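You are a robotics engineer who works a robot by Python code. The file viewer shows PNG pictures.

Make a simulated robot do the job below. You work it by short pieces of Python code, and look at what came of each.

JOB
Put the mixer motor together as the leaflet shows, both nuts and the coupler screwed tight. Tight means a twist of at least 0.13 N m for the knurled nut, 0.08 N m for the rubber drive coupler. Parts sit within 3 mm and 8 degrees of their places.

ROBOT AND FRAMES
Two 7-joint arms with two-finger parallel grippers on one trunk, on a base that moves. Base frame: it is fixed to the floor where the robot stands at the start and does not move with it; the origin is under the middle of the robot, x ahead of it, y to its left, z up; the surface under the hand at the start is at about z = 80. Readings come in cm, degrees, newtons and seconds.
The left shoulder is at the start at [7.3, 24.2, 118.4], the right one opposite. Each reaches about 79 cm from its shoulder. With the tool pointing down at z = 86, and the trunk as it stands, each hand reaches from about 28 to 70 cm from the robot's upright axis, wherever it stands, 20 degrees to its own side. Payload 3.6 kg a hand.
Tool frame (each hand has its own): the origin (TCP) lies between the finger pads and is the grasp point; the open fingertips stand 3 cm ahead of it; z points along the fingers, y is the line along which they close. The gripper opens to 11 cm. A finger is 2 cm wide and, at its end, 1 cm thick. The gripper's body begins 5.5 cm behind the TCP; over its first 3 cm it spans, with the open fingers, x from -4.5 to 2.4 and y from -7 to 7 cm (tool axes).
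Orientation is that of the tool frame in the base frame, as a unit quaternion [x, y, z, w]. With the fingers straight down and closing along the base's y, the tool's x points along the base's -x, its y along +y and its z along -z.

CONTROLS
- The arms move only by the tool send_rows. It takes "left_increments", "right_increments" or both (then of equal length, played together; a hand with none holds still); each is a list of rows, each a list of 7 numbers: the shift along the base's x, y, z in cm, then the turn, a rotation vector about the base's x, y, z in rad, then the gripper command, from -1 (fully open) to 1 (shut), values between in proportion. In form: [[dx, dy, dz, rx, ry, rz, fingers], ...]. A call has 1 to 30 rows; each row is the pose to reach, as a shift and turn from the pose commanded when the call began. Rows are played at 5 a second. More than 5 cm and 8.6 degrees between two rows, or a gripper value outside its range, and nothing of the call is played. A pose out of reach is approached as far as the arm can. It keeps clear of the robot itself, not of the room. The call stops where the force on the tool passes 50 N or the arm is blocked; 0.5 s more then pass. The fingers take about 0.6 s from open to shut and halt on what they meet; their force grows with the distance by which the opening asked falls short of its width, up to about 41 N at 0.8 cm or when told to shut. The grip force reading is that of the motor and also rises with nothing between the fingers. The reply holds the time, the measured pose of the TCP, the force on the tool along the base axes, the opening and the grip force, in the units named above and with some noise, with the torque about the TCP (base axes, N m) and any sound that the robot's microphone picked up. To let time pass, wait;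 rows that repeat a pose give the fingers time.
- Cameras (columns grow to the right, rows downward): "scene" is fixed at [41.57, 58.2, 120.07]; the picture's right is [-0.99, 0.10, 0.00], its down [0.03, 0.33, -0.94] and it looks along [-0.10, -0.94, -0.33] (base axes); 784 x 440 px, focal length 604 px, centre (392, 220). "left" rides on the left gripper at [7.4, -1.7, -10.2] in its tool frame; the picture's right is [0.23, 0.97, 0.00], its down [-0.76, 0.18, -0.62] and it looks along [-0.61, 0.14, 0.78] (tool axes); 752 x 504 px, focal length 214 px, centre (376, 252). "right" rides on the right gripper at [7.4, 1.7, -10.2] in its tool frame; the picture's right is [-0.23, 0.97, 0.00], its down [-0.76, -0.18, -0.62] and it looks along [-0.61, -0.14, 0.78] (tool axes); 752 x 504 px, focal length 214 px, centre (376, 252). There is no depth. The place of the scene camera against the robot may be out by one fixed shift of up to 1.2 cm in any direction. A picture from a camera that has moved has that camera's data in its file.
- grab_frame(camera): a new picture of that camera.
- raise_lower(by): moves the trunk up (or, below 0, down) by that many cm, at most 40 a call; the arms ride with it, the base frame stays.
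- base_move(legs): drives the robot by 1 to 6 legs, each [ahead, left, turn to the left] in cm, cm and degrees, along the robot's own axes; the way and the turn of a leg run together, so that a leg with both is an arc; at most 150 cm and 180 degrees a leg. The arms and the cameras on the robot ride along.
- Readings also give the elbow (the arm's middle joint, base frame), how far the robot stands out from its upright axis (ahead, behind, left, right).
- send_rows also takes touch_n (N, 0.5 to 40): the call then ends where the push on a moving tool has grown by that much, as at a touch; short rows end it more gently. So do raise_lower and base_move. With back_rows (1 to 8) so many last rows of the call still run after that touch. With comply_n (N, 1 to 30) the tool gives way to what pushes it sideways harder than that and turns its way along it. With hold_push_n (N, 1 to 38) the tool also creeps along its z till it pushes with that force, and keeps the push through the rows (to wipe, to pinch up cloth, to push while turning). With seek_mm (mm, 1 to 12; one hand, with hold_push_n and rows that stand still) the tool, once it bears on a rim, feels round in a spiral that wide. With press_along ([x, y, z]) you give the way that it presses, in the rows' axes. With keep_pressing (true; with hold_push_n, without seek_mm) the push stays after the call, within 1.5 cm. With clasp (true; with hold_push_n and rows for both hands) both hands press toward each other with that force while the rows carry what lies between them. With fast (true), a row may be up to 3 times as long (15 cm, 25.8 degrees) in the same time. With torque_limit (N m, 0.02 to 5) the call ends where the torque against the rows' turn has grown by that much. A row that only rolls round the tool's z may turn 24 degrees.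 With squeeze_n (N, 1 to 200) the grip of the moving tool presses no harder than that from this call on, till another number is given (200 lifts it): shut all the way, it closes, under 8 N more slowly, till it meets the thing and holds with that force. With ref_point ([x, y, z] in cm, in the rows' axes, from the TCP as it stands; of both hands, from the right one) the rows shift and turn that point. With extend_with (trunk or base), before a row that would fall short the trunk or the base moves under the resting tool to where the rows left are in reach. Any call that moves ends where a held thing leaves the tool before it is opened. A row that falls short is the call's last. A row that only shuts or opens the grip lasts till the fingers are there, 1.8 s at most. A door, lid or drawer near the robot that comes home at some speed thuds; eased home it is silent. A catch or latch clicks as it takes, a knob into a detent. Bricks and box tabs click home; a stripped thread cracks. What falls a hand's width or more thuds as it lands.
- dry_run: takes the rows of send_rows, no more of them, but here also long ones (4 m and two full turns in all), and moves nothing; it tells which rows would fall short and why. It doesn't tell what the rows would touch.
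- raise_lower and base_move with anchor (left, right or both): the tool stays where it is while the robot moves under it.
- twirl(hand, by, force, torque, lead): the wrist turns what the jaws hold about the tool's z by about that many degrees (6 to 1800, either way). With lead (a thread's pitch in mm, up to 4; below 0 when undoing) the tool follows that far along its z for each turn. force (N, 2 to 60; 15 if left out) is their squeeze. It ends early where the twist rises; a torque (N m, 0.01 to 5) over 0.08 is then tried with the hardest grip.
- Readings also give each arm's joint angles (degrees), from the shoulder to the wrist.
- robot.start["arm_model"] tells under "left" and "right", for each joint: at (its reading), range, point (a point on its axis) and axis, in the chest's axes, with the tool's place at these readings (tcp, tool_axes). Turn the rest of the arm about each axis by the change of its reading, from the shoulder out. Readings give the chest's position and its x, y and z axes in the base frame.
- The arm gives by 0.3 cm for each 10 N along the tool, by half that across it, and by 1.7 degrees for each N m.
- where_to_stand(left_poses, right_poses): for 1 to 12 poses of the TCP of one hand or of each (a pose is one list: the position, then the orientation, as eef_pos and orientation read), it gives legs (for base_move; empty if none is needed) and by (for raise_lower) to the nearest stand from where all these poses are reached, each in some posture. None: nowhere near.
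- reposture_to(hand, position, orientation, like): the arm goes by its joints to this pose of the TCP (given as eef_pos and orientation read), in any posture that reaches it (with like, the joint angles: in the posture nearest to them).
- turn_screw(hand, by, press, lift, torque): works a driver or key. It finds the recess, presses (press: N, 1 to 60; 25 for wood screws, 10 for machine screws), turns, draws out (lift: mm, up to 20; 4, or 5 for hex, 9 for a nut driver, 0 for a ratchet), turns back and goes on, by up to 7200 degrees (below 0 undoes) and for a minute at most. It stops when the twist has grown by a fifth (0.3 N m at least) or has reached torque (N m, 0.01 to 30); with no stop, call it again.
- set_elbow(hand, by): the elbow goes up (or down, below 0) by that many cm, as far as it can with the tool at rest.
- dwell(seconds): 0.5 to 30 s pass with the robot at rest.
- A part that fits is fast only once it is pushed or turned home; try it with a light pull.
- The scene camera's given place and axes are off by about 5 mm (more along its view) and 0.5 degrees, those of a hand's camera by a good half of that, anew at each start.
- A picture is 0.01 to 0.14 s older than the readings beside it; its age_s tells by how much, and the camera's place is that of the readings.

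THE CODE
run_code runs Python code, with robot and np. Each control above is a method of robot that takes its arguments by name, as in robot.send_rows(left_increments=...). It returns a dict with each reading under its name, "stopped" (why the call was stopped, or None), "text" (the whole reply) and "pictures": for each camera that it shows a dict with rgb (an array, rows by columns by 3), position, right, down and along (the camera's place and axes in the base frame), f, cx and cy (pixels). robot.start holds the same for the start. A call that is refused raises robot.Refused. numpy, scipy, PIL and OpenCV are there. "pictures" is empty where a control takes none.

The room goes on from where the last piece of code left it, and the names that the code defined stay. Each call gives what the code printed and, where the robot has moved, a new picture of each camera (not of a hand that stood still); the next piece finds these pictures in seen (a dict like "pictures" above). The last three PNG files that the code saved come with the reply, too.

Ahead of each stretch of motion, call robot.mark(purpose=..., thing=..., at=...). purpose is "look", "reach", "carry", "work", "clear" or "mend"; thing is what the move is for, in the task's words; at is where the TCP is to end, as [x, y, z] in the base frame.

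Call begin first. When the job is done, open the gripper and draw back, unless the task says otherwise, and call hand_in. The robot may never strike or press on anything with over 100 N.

Request:
begin()

```text
The code runs in /workdir/runs/start0.
clock: 0.0
left_eef_pos: [34.88, -0.9, 106.22]
left_orientation: [-0.001, 1.0, 0.001, 0.0]
left_contact_force: [-0.3, 0.7, 0.4]
left_torque: [0.01, 0.02, 0.01]
left_gripper_width: 10.98
left_gripper_force: 0.0
left_joint angles: [121.1, 11.6, -97.9, 113.4, 137.7, -94.2, 126.6]
left_elbow: [36.04, 27.51, 130.12]
right_eef_pos: [18.6, -57.95, 110.15]
right_orientation: [0.0, 1.0, 0.0, 0.0]
right_contact_force: [-0.3, 0.5, 0.1]
right_torque: [0.03, -0.01, 0.0]
right_gripper_width: 11.0
right_gripper_force: 0.0
right_joint angles: [109.3, 15.6, 73.8, 115.1, 33.8, 120.3, 5.8]
right_elbow: [35.79, -35.31, 124.78]
trunk travel left (down, up): [-30.0, 46.3]
robot x, y, heading: [0.33, -0.02, 0.0]
stands out: [43.2, 27.3, 33.7, 65.0]
chest position: [5.43, 0.02, 118.62]
chest axes: [[0.989, 0.0, -0.1479], [0.0, 1.0, 0.0002], [0.1479, -0.0002, 0.989]]
at 0 s; pictures: scene, right, left
```

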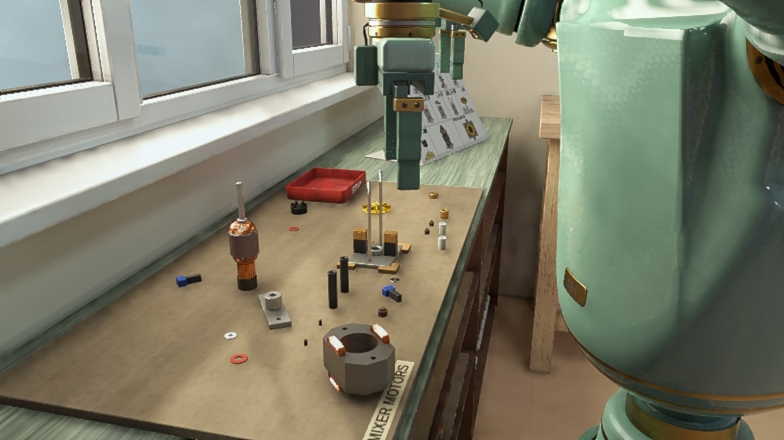

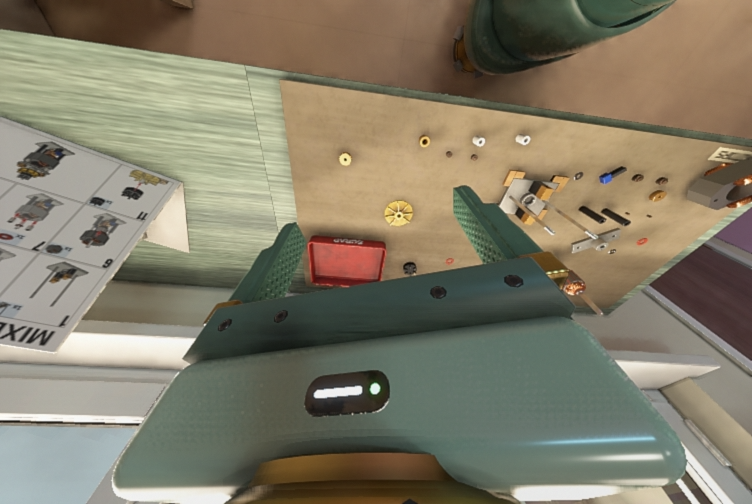

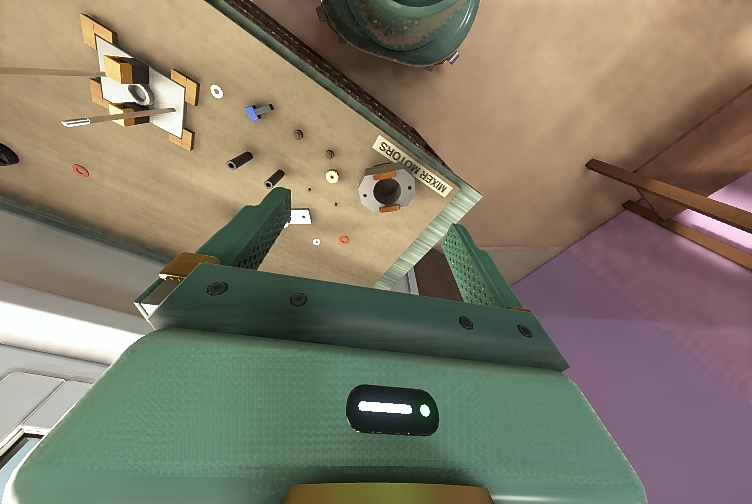

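```python
from PIL import Image
import os, json
print(os.getcwd())
print(robot.start.keys())
for k,v in robot.start.items():
    if k not in ('pictures','text'): print(k, v)
P=robot.start['pictures']
for k,v in P.items():
    print(k, {a:(b if a!='rgb' else b.shape) for a,b in v.items()})
def crop(pic, box, s, name):
    im=Image.fromarray(pic['rgb'] if isinstance(pic,dict) else pic).crop(box)
    im=im.resize((int(im.width*s),int(im.height*s)),Image.LANCZOS)
    im.save(name); return name
crop(P['scene'],(150,130,500,420),4,'a.png')
crop(P['right'],(0,90,220,370),4,'b.png')
crop(P['scene'],(380,50,520,180),7,'c.png')
```

```text
/workdir/runs/start0
dict_keys(['stopped', 'text', 'clock', 'left_eef_pos', 'left_orientation', 'left_contact_force', 'left_torque', 'left_gripper_width', 'left_gripper_force', 'left_joint angles', 'left_elbow', 'right_eef_pos', 'right_orientation', 'right_contact_force', 'right_torque', 'right_gripper_width', 'right_gripper_force', 'right_joint angles', 'right_elbow', 'trunk travel left (down, up)', 'robot x, y, heading', 'stands out', 'chest position', 'chest axes', 'pictures', 'arm_model'])
stopped None
clock 0.0
left_eef_pos [34.88, -0.9, 106.22]
left_orientation [-0.001, 1.0, 0.001, 0.0]
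left_contact_force [-0.3, 0.7, 0.4]
left_torque [0.01, 0.02, 0.01]
left_gripper_width 10.98
left_gripper_force 0.0
left_joint angles [121.1, 11.6, -97.9, 113.4, 137.7, -94.2, 126.6]
left_elbow [36.04, 27.51, 130.12]
right_eef_pos [18.6, -57.95, 110.15]
right_orientation [0.0, 1.0, 0.0, 0.0]
right_contact_force [-0.3, 0.5, 0.1]
right_torque [0.03, -0.01, 0.0]
right_gripper_width 11.0
right_gripper_force 0.0
right_joint angles [109.3, 15.6, 73.8, 115.1, 33.8, 120.3, 5.8]
right_elbow [35.79, -35.31, 124.78]
trunk travel left (down, up) [-30.0, 46.3]
robot x, y, heading [0.33, -0.02, 0.0]
stands out [43.2, 27.3, 33.7, 65.0]
chest position [5.43, 0.02, 118.62]
chest axes [[0.989, 0.0, -0.1479], [0.0, 1.0, 0.0002], [0.1479, -0.0002, 0.989]]
arm_model {'left': {'at': [121.13, 11.64, -97.9, 113.43, 137.72, -94.17, 126.6], 'range': [[-66.0, 170.0], [-23.0, 147.0], [-147.0, 147.0], [2.0, 144.0], [-164.0, 164.0], [-164.0, 164.0], [-172.0, 172.0]], 'point': [[1.94, 17.39, 0.02], [1.94, 24.19, 0.02], [9.78, 26.08, 4.76], [28.8, 27.66, 15.78], [30.29, 18.13, 15.15], [28.12, -0.87, 10.95], [28.93, -0.87, 5.51]], 'axis': [[0.0, -1.0, 0.0002], [-0.5174, 0.0002, 0.8558], [-0.8382, -0.2018, -0.5067], [0.4888, 0.1344, -0.862], [0.1112, 0.9704, 0.2143], [-0.7616, 0.5162, 0.3918], [-0.1478, 0.0001, 0.989]], 'slides': [False, False, False, False, False, False, False], 'tcp': [30.93, -0.88, -7.84], 'tool_axes': [[-0.989, -0.0001, -0.1478], [-0.0001, 1.0, -0.0001], [0.1478, -0.0001, -0.989]]}, 'right': {'at': [109.3, 15.58, 73.8, 115.08, 33.78, 120.26, 5.83], 'range': [[-66.0, 170.0], [-23.0, 147.0], [-147.0, 147.0], [2.0, 144.0], [-164.0, 164.0], [-164.0, 164.0], [-172.0, 172.0]], 'point': [[1.94, -17.35, 0.02], [1.94, -24.15, 0.02], [10.45, -26.66, 3.01], [29.32, -35.22, 10.49], [24.95, -43.75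, 11.79], [11.45, -57.93, 12.31], [12.27, -57.93, 6.87]], 'axis': [[0.0, -1.0, 0.0002], [0.3309, -0.0002, -0.9437], [0.909, -0.2685, 0.3188], [0.247, -0.269, -0.9309], [-0.6893, -0.724, 0.0263], [0.1609, -0.8616, -0.4815], [0.1478, -0.0002, -0.989]], 'slides': [False, False, False, False, False, False, False], 'tcp': [14.26, -57.93, -6.48], 'tool_axes': [[-0.989, 0.0, -0.1478], [0.0, 1.0, -0.0002], [0.1478, -0.0002, -0.989]]}}
scene {'position': array([ 41.57,  58.2 , 120.07]), 'right': array([-0.9946,  0.1034,  0.    ]), 'down': array([ 0.034 ,  0.327 , -0.9444]), 'along': array([-0.0976, -0.9393, -0.3288]), 'f': 604.4, 'cx': 392.0, 'cy': 220.0, 'age_s': 0.115, 'rgb': (440, 784, 3)}
right {'position': array([ 11.22, -56.23, 120.36]), 'right': array([2.265e-01, 9.741e-01, 1.000e-04]), 'down': array([ 0.7615, -0.1771,  0.6235]), 'along': array([ 0.6074, -0.1412, -0.7817]), 'f': 213.5, 'cx': 376.0, 'cy': 252.0, 'age_s': 0.111, 'rgb': (504, 752, 3)}
left {'position': array([ 27.36,  -2.79, 116.47]), 'right': array([-2.261e-01,  9.741e-01, -8.000e-04]), 'down': array([0.7616, 0.1772, 0.6233]), 'along': array([ 0.6073,  0.1403, -0.782 ]), 'f': 213.5, 'cx': 376.0, 'cy': 252.0, 'age_s': 0.099, 'rgb': (504, 752, 3)}
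at 0 s; pictures: a.png, b.png, c.png
```

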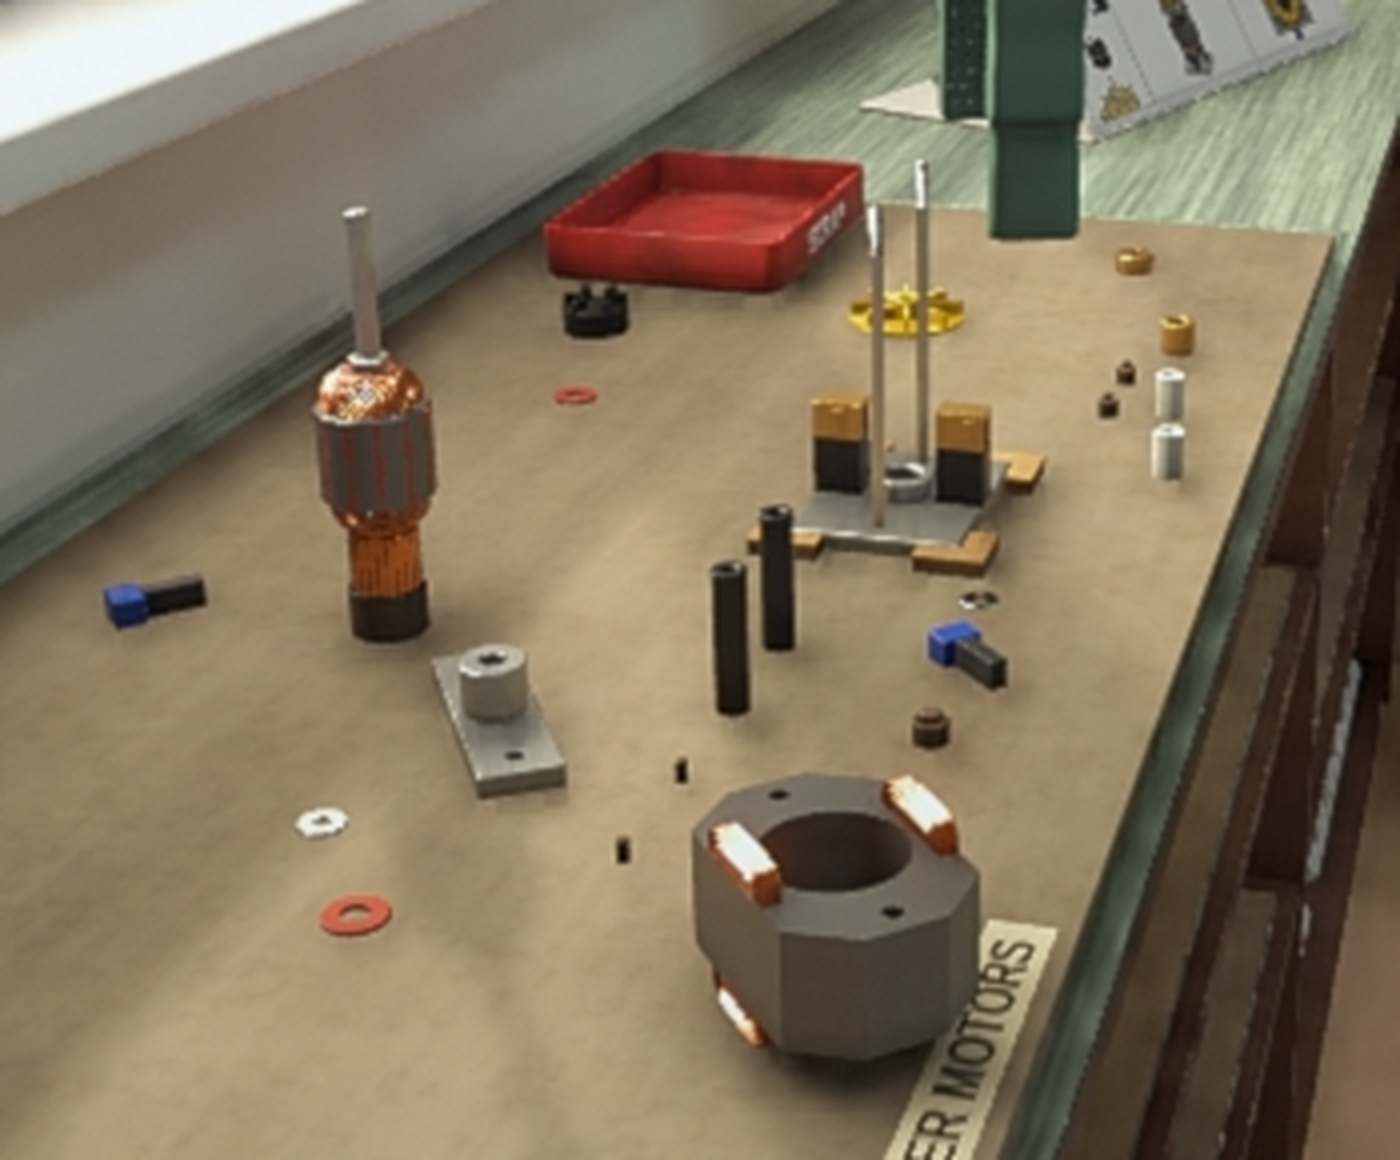

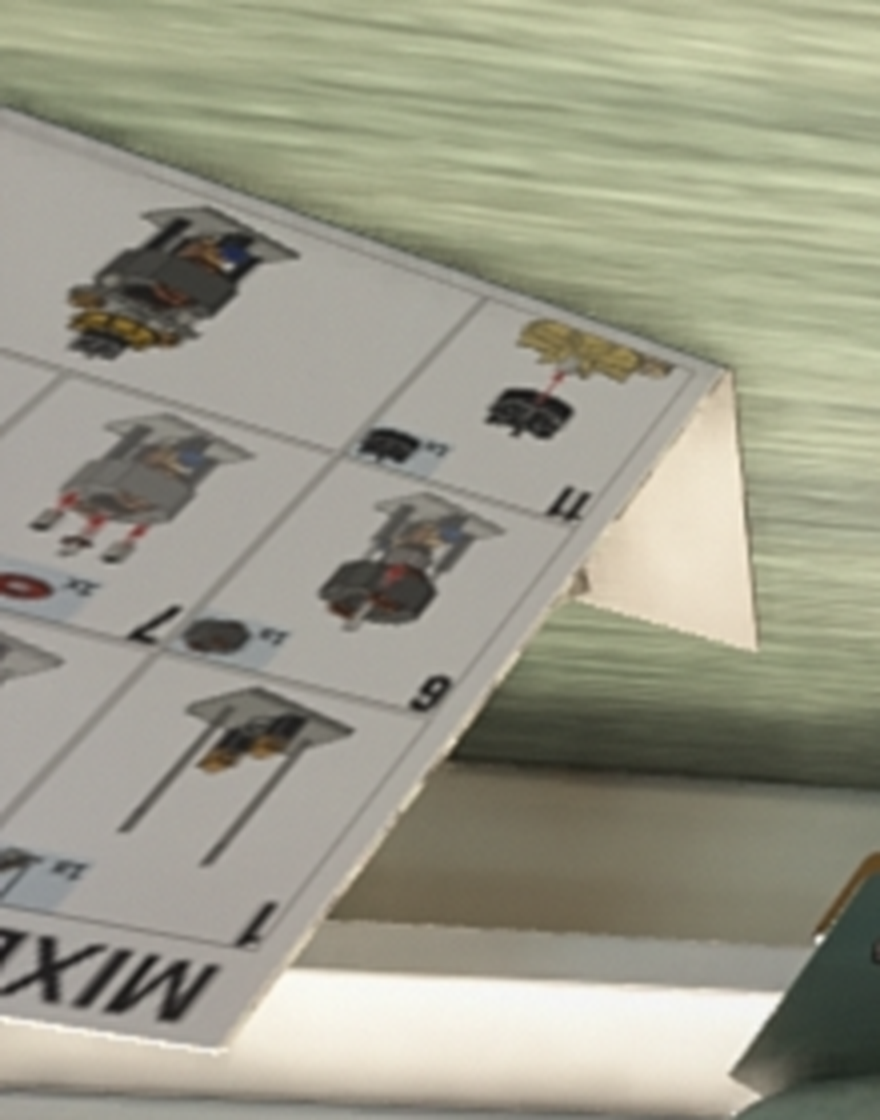

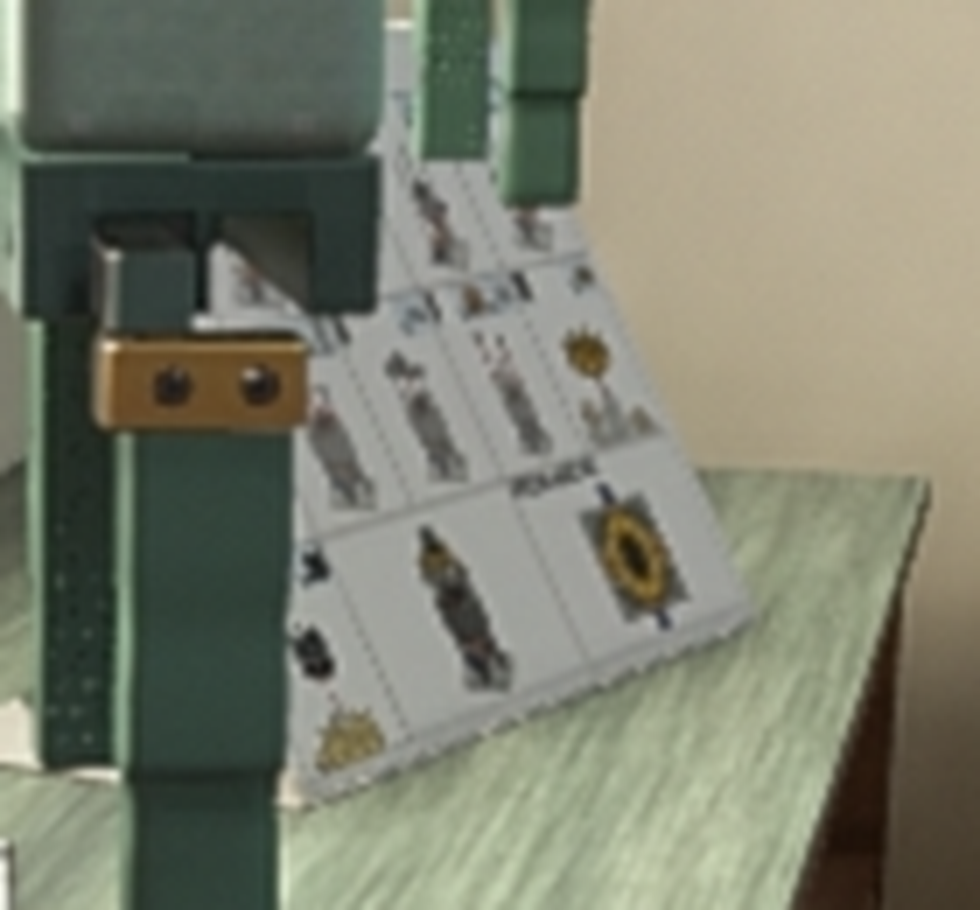

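```python
from scipy.spatial.transform import Rotation as R
import cv2
np.set_printoptions(precision=2,suppress=True,linewidth=160)
def ray(c,u,v):
    d=np.array(c['along'])+np.array(c['right'])*(u-c['cx'])/c['f']+np.array(c['down'])*(v-c['cy'])/c['f']
    return np.array(c['position'],float), d/np.linalg.norm(d)
def onz(c,u,v,z):
    o,d=ray(c,u,v); return o+d*(z-o[2])/d[2]
def proj(c,p):
    q=np.array(p,float)-c['position']; z=q@c['along']
    return np.stack([c['cx']+c['f']*(q@c['right'])/z, c['cy']+c['f']*(q@c['down'])/z],-1)
def tri(obs):
    A=np.zeros((3,3));b=np.zeros(3)
    for c,u,v in obs:
        o,d=ray(c,u,v); M=np.eye(3)-np.outer(d,d); A+=M;b+=M@o
    p=np.linalg.solve(A,b)
    return p,[np.round(proj(c,p)-[u,v],1).tolist() for c,u,v in obs]
S,Rr,L=P['scene'],P['right'],P['left']
print('leaflet BL',tri([(S,423,165),(Rr,183,183)]))
print('leaflet BR',onz(S,488,139,80))
print('red washer far',tri([(S,294,229),(Rr,450,260),(L,81,171)]))
print('red washer near',tri([(S,239,358),(Rr,642,241),(L,344,240)]))
print('white washer',tri([(S,230.5,335.5),(L,316,242)]))
print('steel washer',tri([(S,394.5,280),(L,217,91),(Rr,578,175)]))
print('fan',tri([(S,377,209),(Rr,399,213)]))
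print('stator',tri([(S,358,342),(L,386,189)]))
crop(L,(0,0,480,290),3,'a.png')
crop(Rr,(300,100,752,330),3.3,'b.png')
```

```text
leaflet BL (array([ 17.48, -94.31,  81.6 ]), [[0.3, 0.2], [0.1, 0.5]])
leaflet BR [  -9.97 -133.34   80.  ]
red washer far (array([ 48.51, -46.42,  81.79]), [[0.8, 2.9], [0.7, 2.8], [-3.1, -2.5]])
red washer near (array([52.68, -3.82, 81.58]), [[1.8, 4.4], [2.3, 2.6], [-1.7, -1.3]])
white washer (array([54.4 , -8.83, 82.21]), [[1.0, 0.9], [-0.3, 0.8]])
steel washer (array([ 32.72, -23.29,  81.55]), [[-0.0, 3.2], [-4.1, -3.3], [1.6, 1.8]])
fan (array([ 32.46, -56.45,  82.24]), [[1.0, 0.6], [-0.1, 1.3]])
stator (array([39.14,  1.34, 86.39]), [[1.6, 0.7], [-0.6, 1.2]])
at 0 s; pictures: a.png, b.png
```

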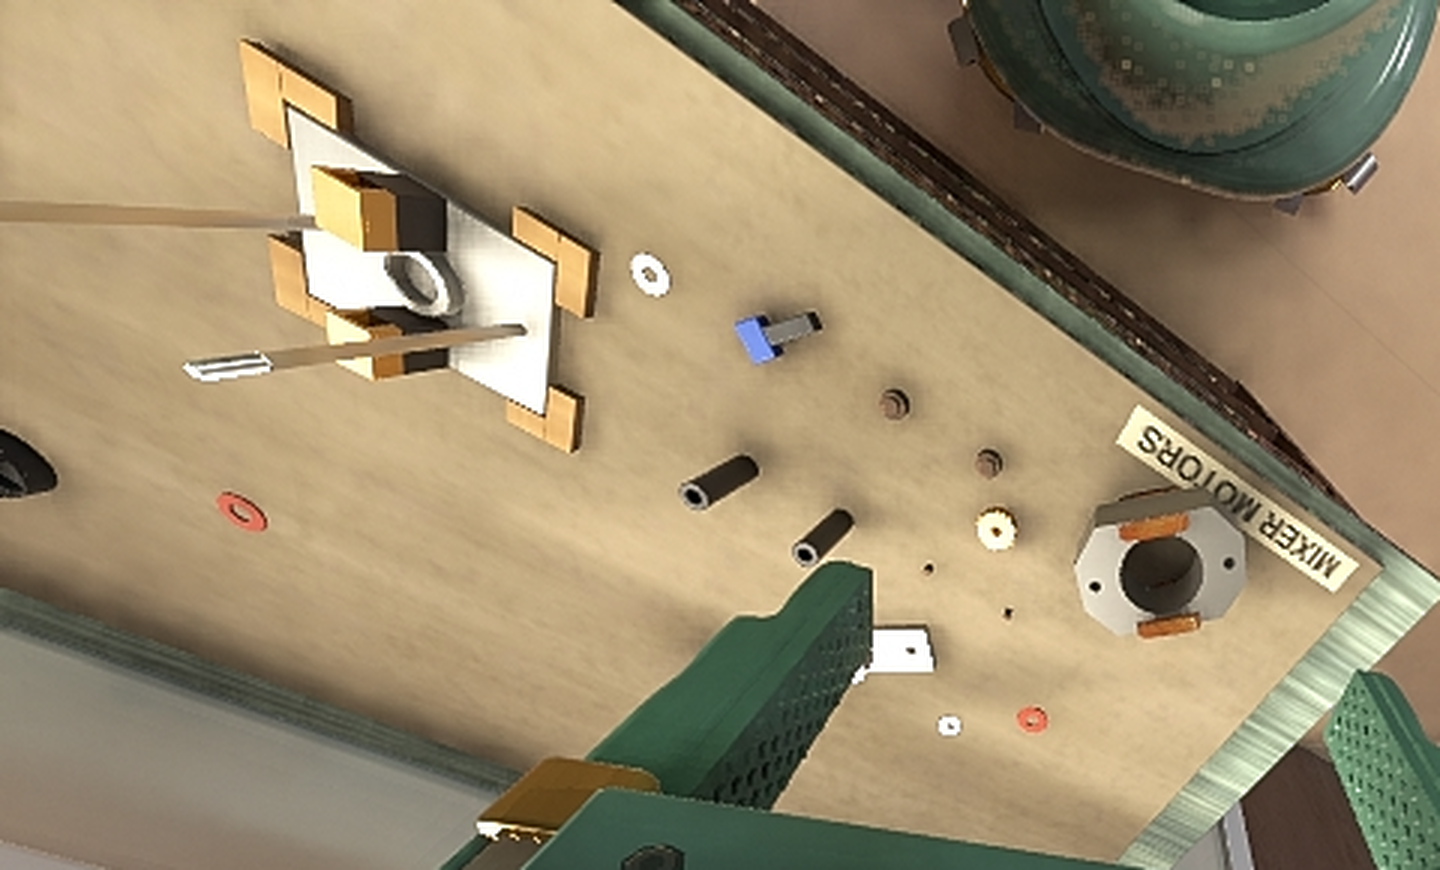

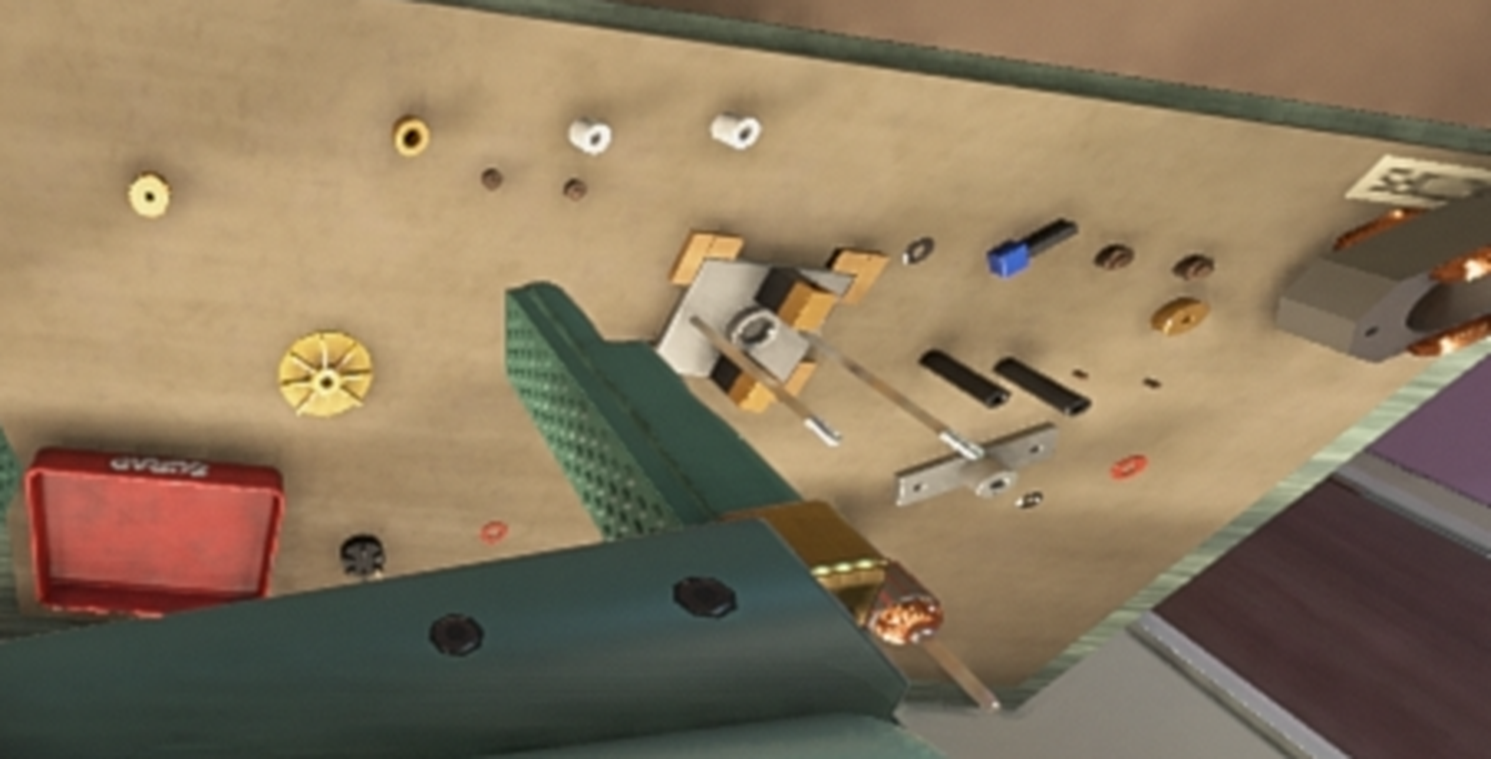

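```python
z0=81.3
BL=onz(Rr,183,183,z0); B2=onz(Rr,0,115,z0); print(BL,B2,onz(S,488,139,z0),onz(S,423,165,z0))
e=(B2-BL); e/=np.linalg.norm(e); print('edge dir',e)
# TL: on ray, perpendicular to edge
o,d=ray(Rr,56,353); t=((BL-o)@e)/(d@e); TL=o+t*d; print('TL',TL,np.linalg.norm(TL-BL))
up=(TL-BL)/np.linalg.norm(TL-BL); n=np.cross(e,up); print(up,n)
# bench edge
for c,u,v in [(Rr,240,65),(Rr,500,112),(Rr,750,140),(L,225,0),(L,481,193),(S,513,119),(S,412,440),(L,385,290)]:
    print(onz(c,u,v,z0))
print('mat')
for c,u,v in [(Rr,281,80),(L,460,189),(S,483,188),(S,0,396)]:
    print(onz(c,u,v,z0))
print('jig', onz(L,140,95,z0+1), onz(Rr,528,199,z0+1),onz(S,376,250,z0+1))
```

```text
[ 17.44 -94.54  81.3 ] [   1.96 -113.83   81.3 ] [  -8.3  -127.12   81.3 ] [ 17.35 -95.65  81.3 ]
edge dir [-0.63 -0.78  0.  ]
TL [  28.95 -103.78  106.62] 29.30528929801223
[ 0.39 -0.32  0.86] [-0.67  0.54  0.5 ]
[  5.22 -74.07  81.3 ]
[ 19.08 -38.49  81.3 ]
[32.53  2.19 81.3 ]
[ 24.31 -20.36  81.3 ]
[37.88 18.22 81.3 ]
[ -27.   -162.48   81.3 ]
[34.76 11.11 81.3 ]
[65.79  8.37 81.3 ]
mat
[  7.97 -69.37  81.3 ]
[38.05 14.36 81.3 ]
[  6.92 -72.66  81.3 ]
[77.36 -0.3  81.3 ]
jig [ 35.55 -32.2   82.3 ] [ 34.78 -31.99  82.3 ] [ 34.57 -34.88  82.3 ]
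at 0 s; pictures: none, as the robot has not moved
```

```python
import time
np.set_printoptions(precision=3,suppress=True,linewidth=160)
for i in range(4):
    g=robot.grab_frame(camera='left')
    if i==0: print(g.keys()); print(g['text'])
    c=g['pictures']['left']
    print(g.get('left_eef_pos'),g.get('left_orientation'),c['position'],c['along'],c['right'])
print([m for m in dir(robot) if not m.startswith('_')])
```

```text
dict_keys(['stopped', 'text', 'taken', 'pictures'])
taken
None None [ 27.36  -2.79 116.47] [ 0.607  0.14  -0.782] [-0.226  0.974 -0.001]
None None [ 27.36  -2.79 116.47] [ 0.607  0.14  -0.782] [-0.226  0.974 -0.001]
None None [ 27.36  -2.79 116.47] [ 0.607  0.14  -0.782] [-0.226  0.974 -0.001]
None None [ 27.36  -2.79 116.47] [ 0.607  0.14  -0.782] [-0.226  0.974 -0.001]
['Refused', 'start']
at 0 s; pictures: none, as the robot has not moved
```

```python
LOG=[]   # all pictures with tags
ST={}
def upd(r,tag=None):
    for k,v in r.items():
        if k not in('pictures',): ST[k]=v
    for k,v in r.get('pictures',{}).items():
        LOG.append((tag,k,v,dict(ST)))
    return r
upd(robot.start,'start')
robot.mark(purpose='look',thing='leaflet',at=[-10.8,-77.3,110.1])
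r=upd(robot.base_move(legs=[[-6.2,-17.9,-19.5]]),'base')
print(r['text'])
```

```text
clock: 2.2
left_eef_pos: [23.28, -28.93, 106.32]
left_orientation: [0.17, 0.986, 0.001, 0.0]
left_contact_force: [-0.6, -0.1, -0.7]
left_torque: [0.01, 0.0, -0.03]
left_gripper_width: 10.98
left_gripper_force: 0.1
left_joint angles: [121.1, 11.6, -97.9, 113.4, 137.8, -94.2, 126.6]
left_elbow: [34.31, -2.28, 130.11]
right_eef_pos: [-10.98, -77.22, 110.22]
right_orientation: [0.17, 0.986, 0.001, 0.0]
right_contact_force: [-0.3, 0.0, 0.5]
right_torque: [-0.01, -0.01, -0.01]
right_gripper_width: 11.0
right_gripper_force: 0.0
right_joint angles: [109.3, 15.6, 73.8, 115.1, 33.7, 120.3, 5.8]
right_elbow: [12.93, -61.21, 124.92]
trunk travel left (down, up): [-30.0, 46.3]
robot x, y, heading: [-9.05, -16.49, -19.5]
stands out: [43.1, 32.0, 33.6, 65.0]
chest position: [-4.08, -18.23, 118.62]
chest axes: [[0.9323, -0.3301, -0.1476], [0.3339, 0.9426, 0.001], [0.1388, -0.0502, 0.989]]
at 2 s; pictures: scene, right, left
```

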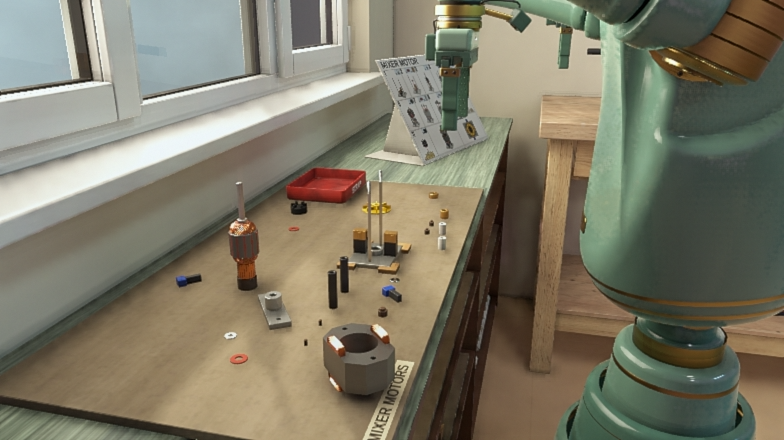

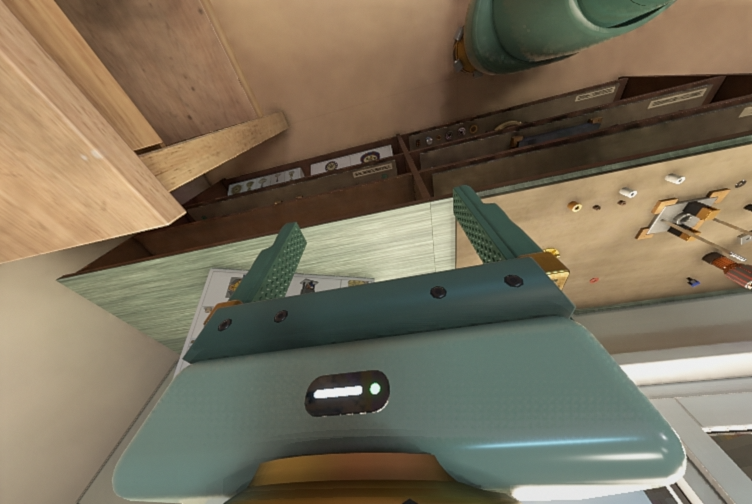

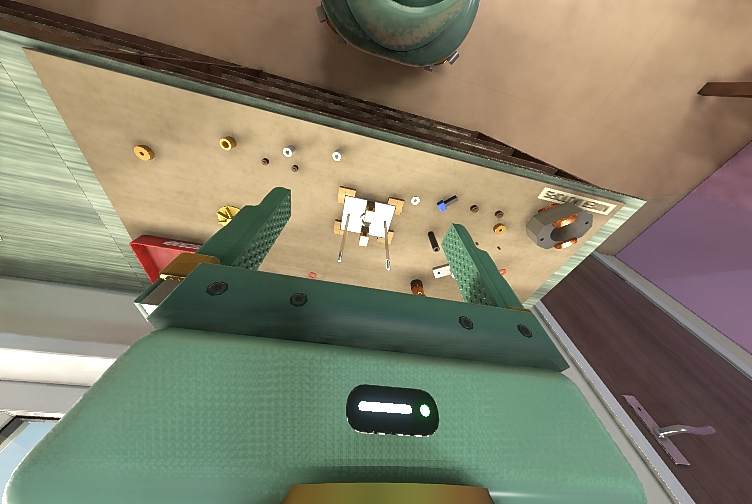

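```python
def pose(h,s=None):
    s=s or ST
    return np.array(s[h+'_eef_pos'],float), R.from_quat(s[h+'_orientation'])
for tag,k,v,s in LOG:
    if k!='scene':
        p,q=pose(k,s); print(tag,k,q.inv().apply(v['position']-p), q.inv().apply(v['along']), q.inv().apply(v['right']))
S1,R1,L1=[r['pictures'][k] for k in('scene','right','left')]
print('table corner',tri([(S1,541,126),(R1,186,211)]))
print('leaflet TL',tri([(S1,375.5,60.5),(Rr,56,353)]))
print('leaflet BR',tri([(S1,488,139),(R1,209,268)]))
AM=robot.start['arm_model']
def chest(s=None):
    s=s or ST
    return np.array(s['chest position'],float), np.array(s['chest axes'],float).T
def fk(h,q,s=None,full=False):
    m=AM[h]; Rm=np.eye(3); t=np.zeros(3); pts=[];axs=[]
    for i in range(7):
        a=np.array(m['axis'][i]);a=a/np.linalg.norm(a); p=np.array(m['point'][i])
        pts.append(Rm@p+t); axs.append(Rm@a)
        Ri=R.from_rotvec(a*np.radians(q[i]-m['at'][i])).as_matrix()
        t=Rm@(p-Ri@p)+t; Rm=Rm@Ri
    cp,cR=chest(s)
    tp=cp+cR@(Rm@np.array(m['tcp'])+t); tR=cR@Rm@np.array(m['tool_axes']).T
    if full: return tp,tR,np.array([cp+cR@p for p in pts]),np.array([cR@a for a in axs])
    return tp,tR
for h in('left','right'):
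    tp,tR,pts,axs=fk(h,ST[h+'_joint angles'],full=True); print(h,tp,R.from_matrix(tR).as_quat(),pose(h)[0]); print(pts)
```

```text
start right [  7.38   1.72 -10.21] [-0.607 -0.141  0.782] [-0.227  0.974 -0.   ]
start left [  7.524  -1.854 -10.254] [-0.608  0.138  0.782] [0.224 0.975 0.003]
Traceback (most recent call last):
  File "code6", line 8, in <module>
    S1,R1,L1=[r['pictures'][k] for k in('scene','right','left')]
              ~~~~~~~~~~~~~^^^
KeyError: 'scene'
at 2 s; pictures: none, as the robot has not moved
```

```python
PIC={}
def snap(tag,cams=('scene','left','right'),n=1):
    out={}
    for k in cams:
        fr=[robot.grab_frame(camera=k)['pictures'][k] for i in range(n)]
        c=dict(fr[-1]); 
        if n>1: c['rgb']=np.clip(np.round(np.mean([f['rgb'].astype(np.float32) for f in fr],0)),0,255).astype(np.uint8)
        c['st']=dict(ST); c['cam']=k; c['tag']=tag
        PIC[tag,k]=c; out[k]=c
    return out
for k in P:
    c=dict(P[k]); c['cam']=k; c['tag']='start'; c['st']={a:b for a,b in robot.start.items() if a!='pictures'}; PIC['start',k]=c
t0=time.time(); o=snap('base',n=4); print(time.time()-t0)
S1,R1,L1=[o[k] for k in('scene','right','left')]
for k in('left','right'):
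    p,q=pose(k); v=o[k]; print(k,q.inv().apply(v['position']-p), q.inv().apply(v['along']), q.inv().apply(v['right']), v['position']-seen[k]['position'])
print('table corner',tri([(S1,541,126),(R1,186,211)]))
print('leaflet TL',tri([(S1,375.5,60.5),(Rr,56,353)]))
print('leaflet BR',tri([(S1,488,139),(R1,209,268)]))
AM=robot.start['arm_model']
def chest(s=None):
    s=s or ST
    return np.array(s['chest position'],float), np.array(s['chest axes'],float).T
def fk(h,q,s=None,full=False):
    m=AM[h]; Rm=np.eye(3); t=np.zeros(3); pts=[];axs=[]
    for i in range(7):
        a=np.array(m['axis'][i]);a=a/np.linalg.norm(a); p=np.array(m['point'][i])
        pts.append(Rm@p+t); axs.append(Rm@a)
        Ri=R.from_rotvec(a*np.radians(q[i]-m['at'][i])).as_matrix()
        t=Rm@(p-Ri@p)+t; Rm=Rm@Ri
    cp,cR=chest(s)
    tp=cp+cR@(Rm@np.array(m['tcp'])+t); tR=cR@Rm@np.array(m['tool_axes']).T
    if full: return tp,tR,np.array([cp+cR@p for p in pts]),np.array([cR@a for a in axs])
    return tp,tR
for h in('left','right'):
    tp,tR,pts,axs=fk(h,ST[h+'_joint angles'],full=True); print(h,tp,R.from_matrix(tR).as_quat(),pose(h)[0]); print(pts)
crop(L1,(120,120,620,310),3,'a.png')
```

```text
7.068502902984619
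left [  7.356  -1.627 -10.231] [-0.606  0.141  0.783] [0.227 0.974 0.001] [0. 0. 0.]
right [  7.428   1.711 -10.044] [-0.607 -0.143  0.782] [-0.228  0.974  0.001] [0. 0. 0.]
table corner (array([ -19.727, -109.491,   88.124]), [[2.5, 1.1], [2.0, 4.6]])
leaflet TL (array([  28.914, -103.242,  107.182]), [[0.7, 1.6], [-2.2, 3.7]])
leaflet BR (array([  -9.019, -128.686,   80.73 ]), [[0.8, 0.8], [0.2, 1.4]])
left [ 23.345 -28.875 106.284] [ 0.169  0.986  0.001 -0.001] [ 23.28 -28.93 106.32]
[[  3.538  -2.48  118.371]
 [  5.808   3.93  118.378]
 [ 14.407   2.879 121.906]
 [ 34.197  -2.48  129.989]
 [ 32.315 -11.923 129.135]
 [ 23.36  -28.903 125.282]
 [ 23.353 -28.891 119.783]]
right [-11.044 -77.187 110.044] [0.17  0.985 0.001 0.   ] [-10.98 -77.22 110.22]
[[ -8.062 -35.226 118.336]
 [-10.332 -41.635 118.329]
 [ -2.823 -46.963 120.028]
 [ 12.944 -61.642 124.631]
 [  6.197 -68.301 126.552]
 [-11.057 -77.225 129.042]
 [-11.048 -77.216 123.541]]
at 2 s; pictures: a.png
```

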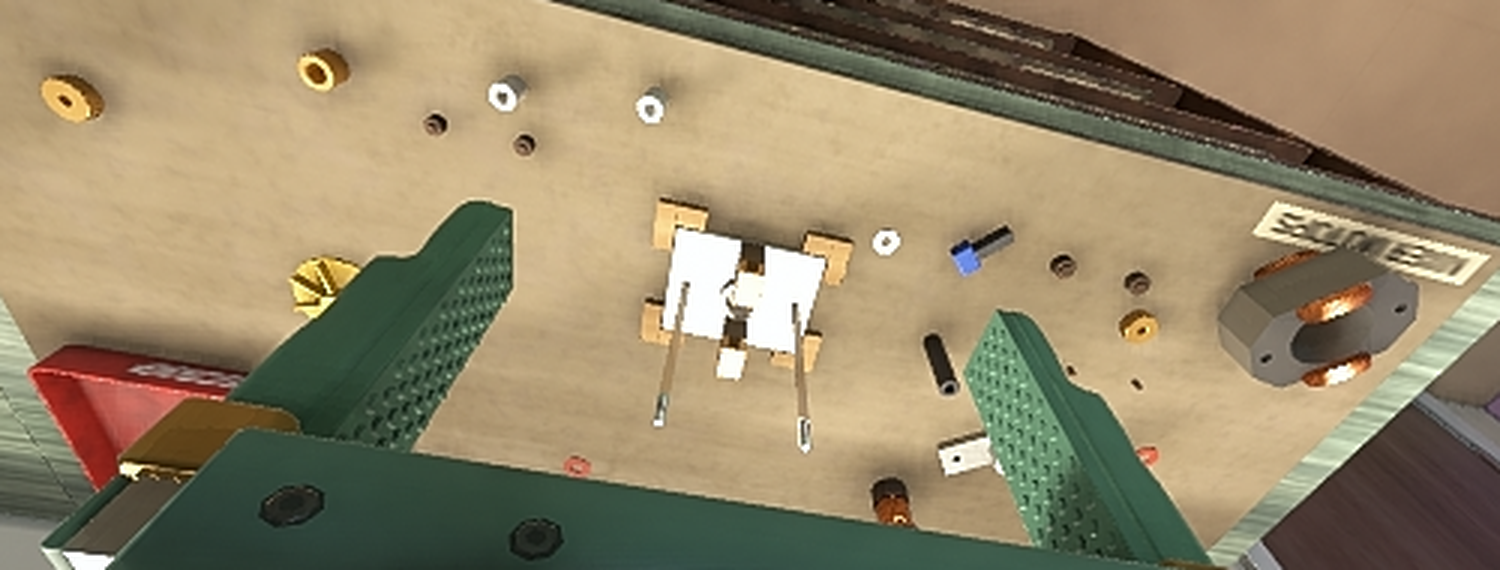

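```python
for h in('left','right'):
    for tag in('start','base'):
        c=PIC[tag,h]; tp,tR=fk(h,c['st'][h+'_joint angles'],c['st'])
        print(h,tag,tR.T@(c['position']-tp),tR.T@c['along'],tR.T@c['right'])
def orth(M):
    U,_,V=np.linalg.svd(M); return U@V
CM={'right':(np.array([7.40,1.72,-10.2]),orth(np.array([[-0.2265,0.9741,0],[-0.7615,-0.1771,-0.6235],[-0.6074,-0.1412,0.7817]]).T)),
    'left':(np.array([7.40,-1.72,-10.2]),orth(np.array([[0.2265,0.9741,0],[-0.7615,0.1771,-0.6235],[-0.6074,0.1412,0.7817]]).T))}
def camat(h,p,Rm):
    t,M=CM[h]; W=Rm@M
    return dict(position=p+Rm@t,right=W[:,0],down=W[:,1],along=W[:,2],f=213.5,cx=376.,cy=252.)
def tcp_from_cam(c,h=None):
    h=h or c['cam']; t,M=CM[h]
    W=orth(np.array([c['right'],c['down'],c['along']]).T); Rm=W@M.T
    return np.array(c['position'])-Rm@t,Rm
def mkR(z,x):
    z=np.array(z,float);z/=np.linalg.norm(z);x=np.array(x,float);x=x-z*(x@z);x/=np.linalg.norm(x)
    return np.array([x,np.cross(z,x),z]).T
BLf=np.array([17.44,-94.54,81.3]); e=np.array([-0.623,-0.782,0]); up=np.array([28.9,-103.5,106.9])-BLf; up-=e*(up@e); up/=np.linalg.norm(up); n=np.cross(e,up)
Cl=BLf+e*21+up*14.85
def lookpose(d,hgt,pitch,roll=0,side=0):
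    cam=Cl+n*d+up*hgt+e*side
    z=-n*np.cos(np.radians(pitch))+up*np.sin(np.radians(pitch))
    Rm=mkR(z,-up)@R.from_euler('z',roll,degrees=True).as_matrix()
    return cam-Rm@CM['right'][0],Rm
def prev(p,Rm):
    c=camat('right',p,Rm); im=R1['rgb'].copy()
    for a in np.linspace(1,41,6):
        q=proj(c,[BLf+e*a+up*1,BLf+e*a+up*26]).astype(int); cv2.line(im,tuple(q[0]),tuple(q[1]),(255,255,0),1)
    for b in np.linspace(1,26,4):
        q=proj(c,[BLf+e*1+up*b,BLf+e*41+up*b]).astype(int); cv2.line(im,tuple(q[0]),tuple(q[1]),(255,255,0),1)
    tips=[p+Rm@np.array([0,s*6,3]) for s in(-1,1)]
    print(p,[(t-Cl)@n for t in tips])
    return im
ims=[prev(*lookpose(*a)) for a in[(21,3,0,-13),(21,-4,-12,-13),(27,0,-15,-13),(27,0,-15,13)]]
Image.fromarray(np.vstack([np.hstack(ims[:2]),np.hstack(ims[2:])])).save('a.png')
```

```text
left start [  7.503  -1.916 -10.196] [-0.607  0.14   0.782] [0.227 0.974 0.001]
left base [  7.411  -1.698 -10.258] [-0.607  0.141  0.782] [0.226 0.974 0.   ]
right start [  7.345   1.675 -10.28 ] [-0.607 -0.141  0.782] [-0.226  0.974  0.   ]
right base [  7.354   1.704 -10.221] [-0.607 -0.143  0.782] [-0.228  0.974  0.001]
[   6.841 -112.955  108.759] [np.float64(7.7950033986740275), np.float64(7.795003398674028)]
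[   4.175 -110.832  100.014] [np.float64(6.223338115651588), np.float64(6.784573353698829)]
[   1.583 -108.766  105.793] [np.float64(11.927153776183008), np.float64(12.625805058440429)]
[  -0.917 -111.032  105.243] [np.float64(12.826085092687554), np.float64(12.127433810430142)]
at 2 s; pictures: a.png
```

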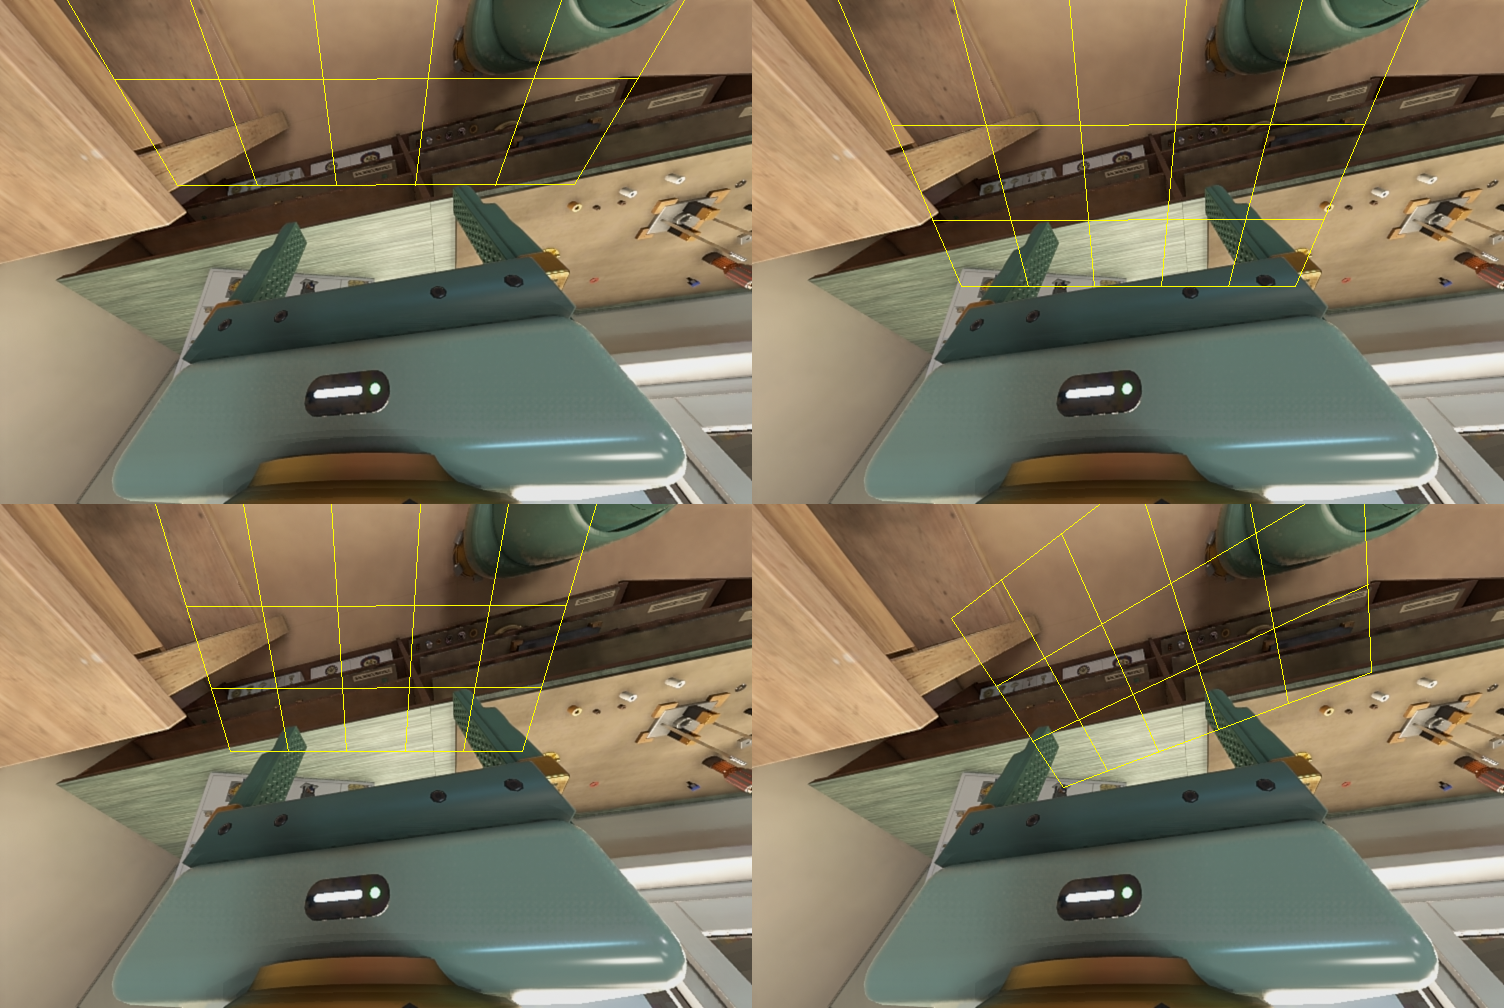

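```python
from scipy.spatial.transform import Slerp
from scipy.interpolate import splprep, splev
CMD={}; GR={'left':-1.0,'right':-1.0}
def sync(h):
    c=robot.grab_frame(camera=h)['pictures'][h]; CMD[h]=tcp_from_cam(c,h); return CMD[h]
def gw(w):  # gripper command for an opening of w cm
    return float(np.clip(1-2*w/11.0,-1,1))
def mkrows(h,wps,v=3.5,w=7.0,blend=0.0,start=None,minrows=2,ease=True,hold=0):
    """wps: list of (p,R,grip); smooth path through them"""
    p0,R0=start or CMD[h]; g0=GR[h]
    Ps=[np.array(p0,float)];Rs=[R0];Gs=[g0]
    for p,Rm,g in wps:
        Ps.append(Ps[-1] if p is None else np.array(p,float));Rs.append(Rs[-1] if Rm is None else Rm);Gs.append(Gs[-1] if g is None else g)
    seg=[max(np.linalg.norm(Ps[i+1]-Ps[i])/v,np.degrees(R.from_matrix(Rs[i+1]@Rs[i].T).magnitude())/w,1e-3) for i in range(len(Ps)-1)]
    T=np.concatenate([[0],np.cumsum(seg)]); sl=Slerp(T,R.from_matrix(np.array(Rs))); Ps=np.array(Ps)
    def at(t):
        ts=np.clip([t],0,T[-1]); b=min(blend,t,T[-1]-t)
        if b>1e-6: ts=np.linspace(t-b,t+b,9)
        ts=np.clip(ts,0,T[-1])
        p=np.array([np.interp(ts,T,Ps[:,k]).mean() for k in range(3)])
        return p,sl(ts).mean().as_matrix(),float(np.interp(t,T,Gs))
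    N=max(minrows,int(np.ceil(T[-1]+(2 if ease else 0))))
    if ease and N>=4:
        vel=np.minimum(1,np.minimum(np.arange(N)+0.6,np.arange(N)[::-1]+0.5)/2.0)
    else: vel=np.ones(N)
    ts=np.cumsum(vel)/vel.sum()*T[-1]; rows=[]
    for t in ts:
        p,Rm,g=at(min(t,T[-1]))
        rows.append([*(p-p0),*R.from_matrix(Rm@R0.T).as_rotvec(),g])
    rows+= [rows[-1]]*hold
    return np.array(rows)
def rebase(rows,prev):
    out=rows.copy(); out[:,:3]-=prev[:3]
    out[:,3:6]=(R.from_rotvec(rows[:,3:6])*R.from_rotvec(prev[3:6]).inv()).as_rotvec(); return out
def dry(h,rows):
    rows=np.array(rows)
    if len(rows)>30: rows=rows[np.linspace(0,len(rows)-1,30).round().astype(int)]
    return robot.dry_run(**{h+'_increments':rows.tolist()})['text']
def brief(r,h):
    s='t=%.1f %s pos %s F %s T %s w %.2f gf %.1f'%(r['clock'],h,r[h+'_eef_pos'],r[h+'_contact_force'],r[h+'_torque'],r[h+'_gripper_width'],r[h+'_gripper_force'])
    extra=[l for l in r['text'].split('\n') if not l.startswith(('left_','right_','clock','trunk travel','robot x','stands out','chest'))]
    return s+' | stopped: %s | %s'%(r['stopped'],' / '.join(extra))
def play(h,rows,quiet=False,**kw):
    rows=np.array(rows); prev=np.zeros(7)
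    for i in range(0,len(rows),30):
        ch=rebase(rows[i:i+30],prev); prev=rows[i:i+30][-1]
        r=robot.send_rows(**{h+'_increments':ch.tolist()},**kw)
        for k,v in r.items():
            if k!='pictures': ST[k]=v
        GR[h]=float(ch[-1,6])
        p,Rm=CMD[h]; CMD[h]=(p+ch[-1,:3],R.from_rotvec(ch[-1,3:6]).as_matrix()@Rm)
        if not quiet: print(brief(r,h))
        if r['stopped'] or any(k in kw for k in('hold_push_n','comply_n','seek_mm')):
            sync(h)
            if r['stopped']: break
    return r
def err(h):
    c=robot.grab_frame(camera=h)['pictures'][h]; p,Rm=tcp_from_cam(c,h)
    return p-CMD[h][0], np.degrees(R.from_matrix(Rm@CMD[h][1].T).as_rotvec())
sync('left');sync('right');print(CMD)
pA,RA=lookpose(21,2,-4,-13)
rows=mkrows('right',[(pA+[-3,6,3],RA,None),(pA,RA,None)],blend=2)
print(len(rows),dry('right',rows))
```

```text
{'left': (array([ 23.335, -28.853, 106.338]), array([[-0.943,  0.334, -0.001],
       [ 0.334,  0.943,  0.002],
       [ 0.002,  0.001, -1.   ]])), 'right': (array([-11.025, -77.239, 110.063]), array([[-0.942,  0.336, -0.001],
       [ 0.336,  0.942,  0.001],
       [ 0.001,  0.001, -1.   ]]))}
14 right hand would fall short: row 13, 14 (row 13: the arm is stretched; short by 0.5 cm and 0.0 degrees; no clear posture reaches the last pose from here; it does with the base 0.0 cm ahead and -10.0 to the left; it does with the tool turned by [-17.0, 5.0, -24.0] degrees about the base axes; with extend_with the robot looks for a place from which the rows are in reach)
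at 2 s; pictures: scene
```

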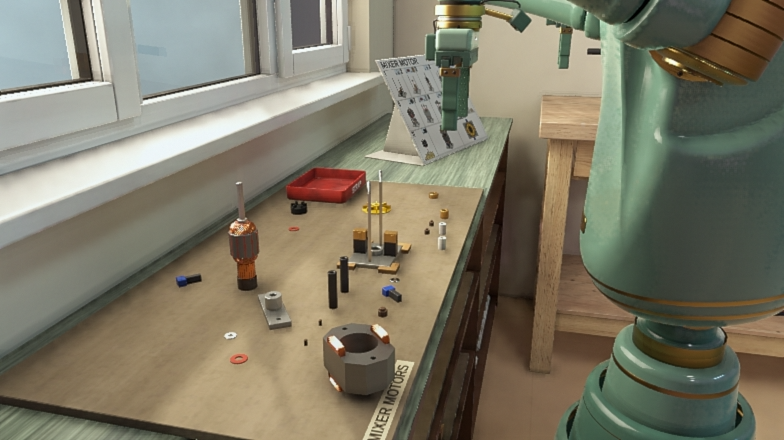

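```python
pA,RA=lookpose(21,2,-4,-13,side=-3)
rows=mkrows('right',[(pA+[-3,6,2],RA,None),(pA,RA,None)],blend=2)
d=dry('right',rows); print(d)
if 'short' not in d:
    robot.mark(purpose='look',thing='leaflet',at=pA.tolist())
    r=play('right',rows)
    o=snap('leafA',('right',),n=6)
    print(err('right'))
def rect(c,O,ex,ey,W,H,s):
    xs,ys=np.meshgrid(np.arange(int(W*s))/s,np.arange(int(H*s))/s)
    Pw=O+xs[...,None]*ex+ys[...,None]*ey
    uv=proj(c,Pw.reshape(-1,3)).reshape(*xs.shape,2).astype(np.float32)
    return cv2.remap(c['rgb'],uv[...,0]-0.5,uv[...,1]-0.5,cv2.INTER_CUBIC)
im=rect(o['right'],BLf+up*30-e*1,e,-up,44,24,40)
Image.fromarray(im).save('a.png')
```

```text
every row is in reach
t=5.5 right pos [8.59, -110.14, 107.13] F [-0.3, -0.1, -0.1] T [-0.05, 0.02, -0.01] w 11.00 gf 0.0 | stopped: None | right joints allow a turn about the tool's z of: [100.0, -250.0]
(array([0.259, 0.152, 0.194]), array([-0.057, -0.054,  0.136]))
at 6 s; pictures: scene, right, a.png
```

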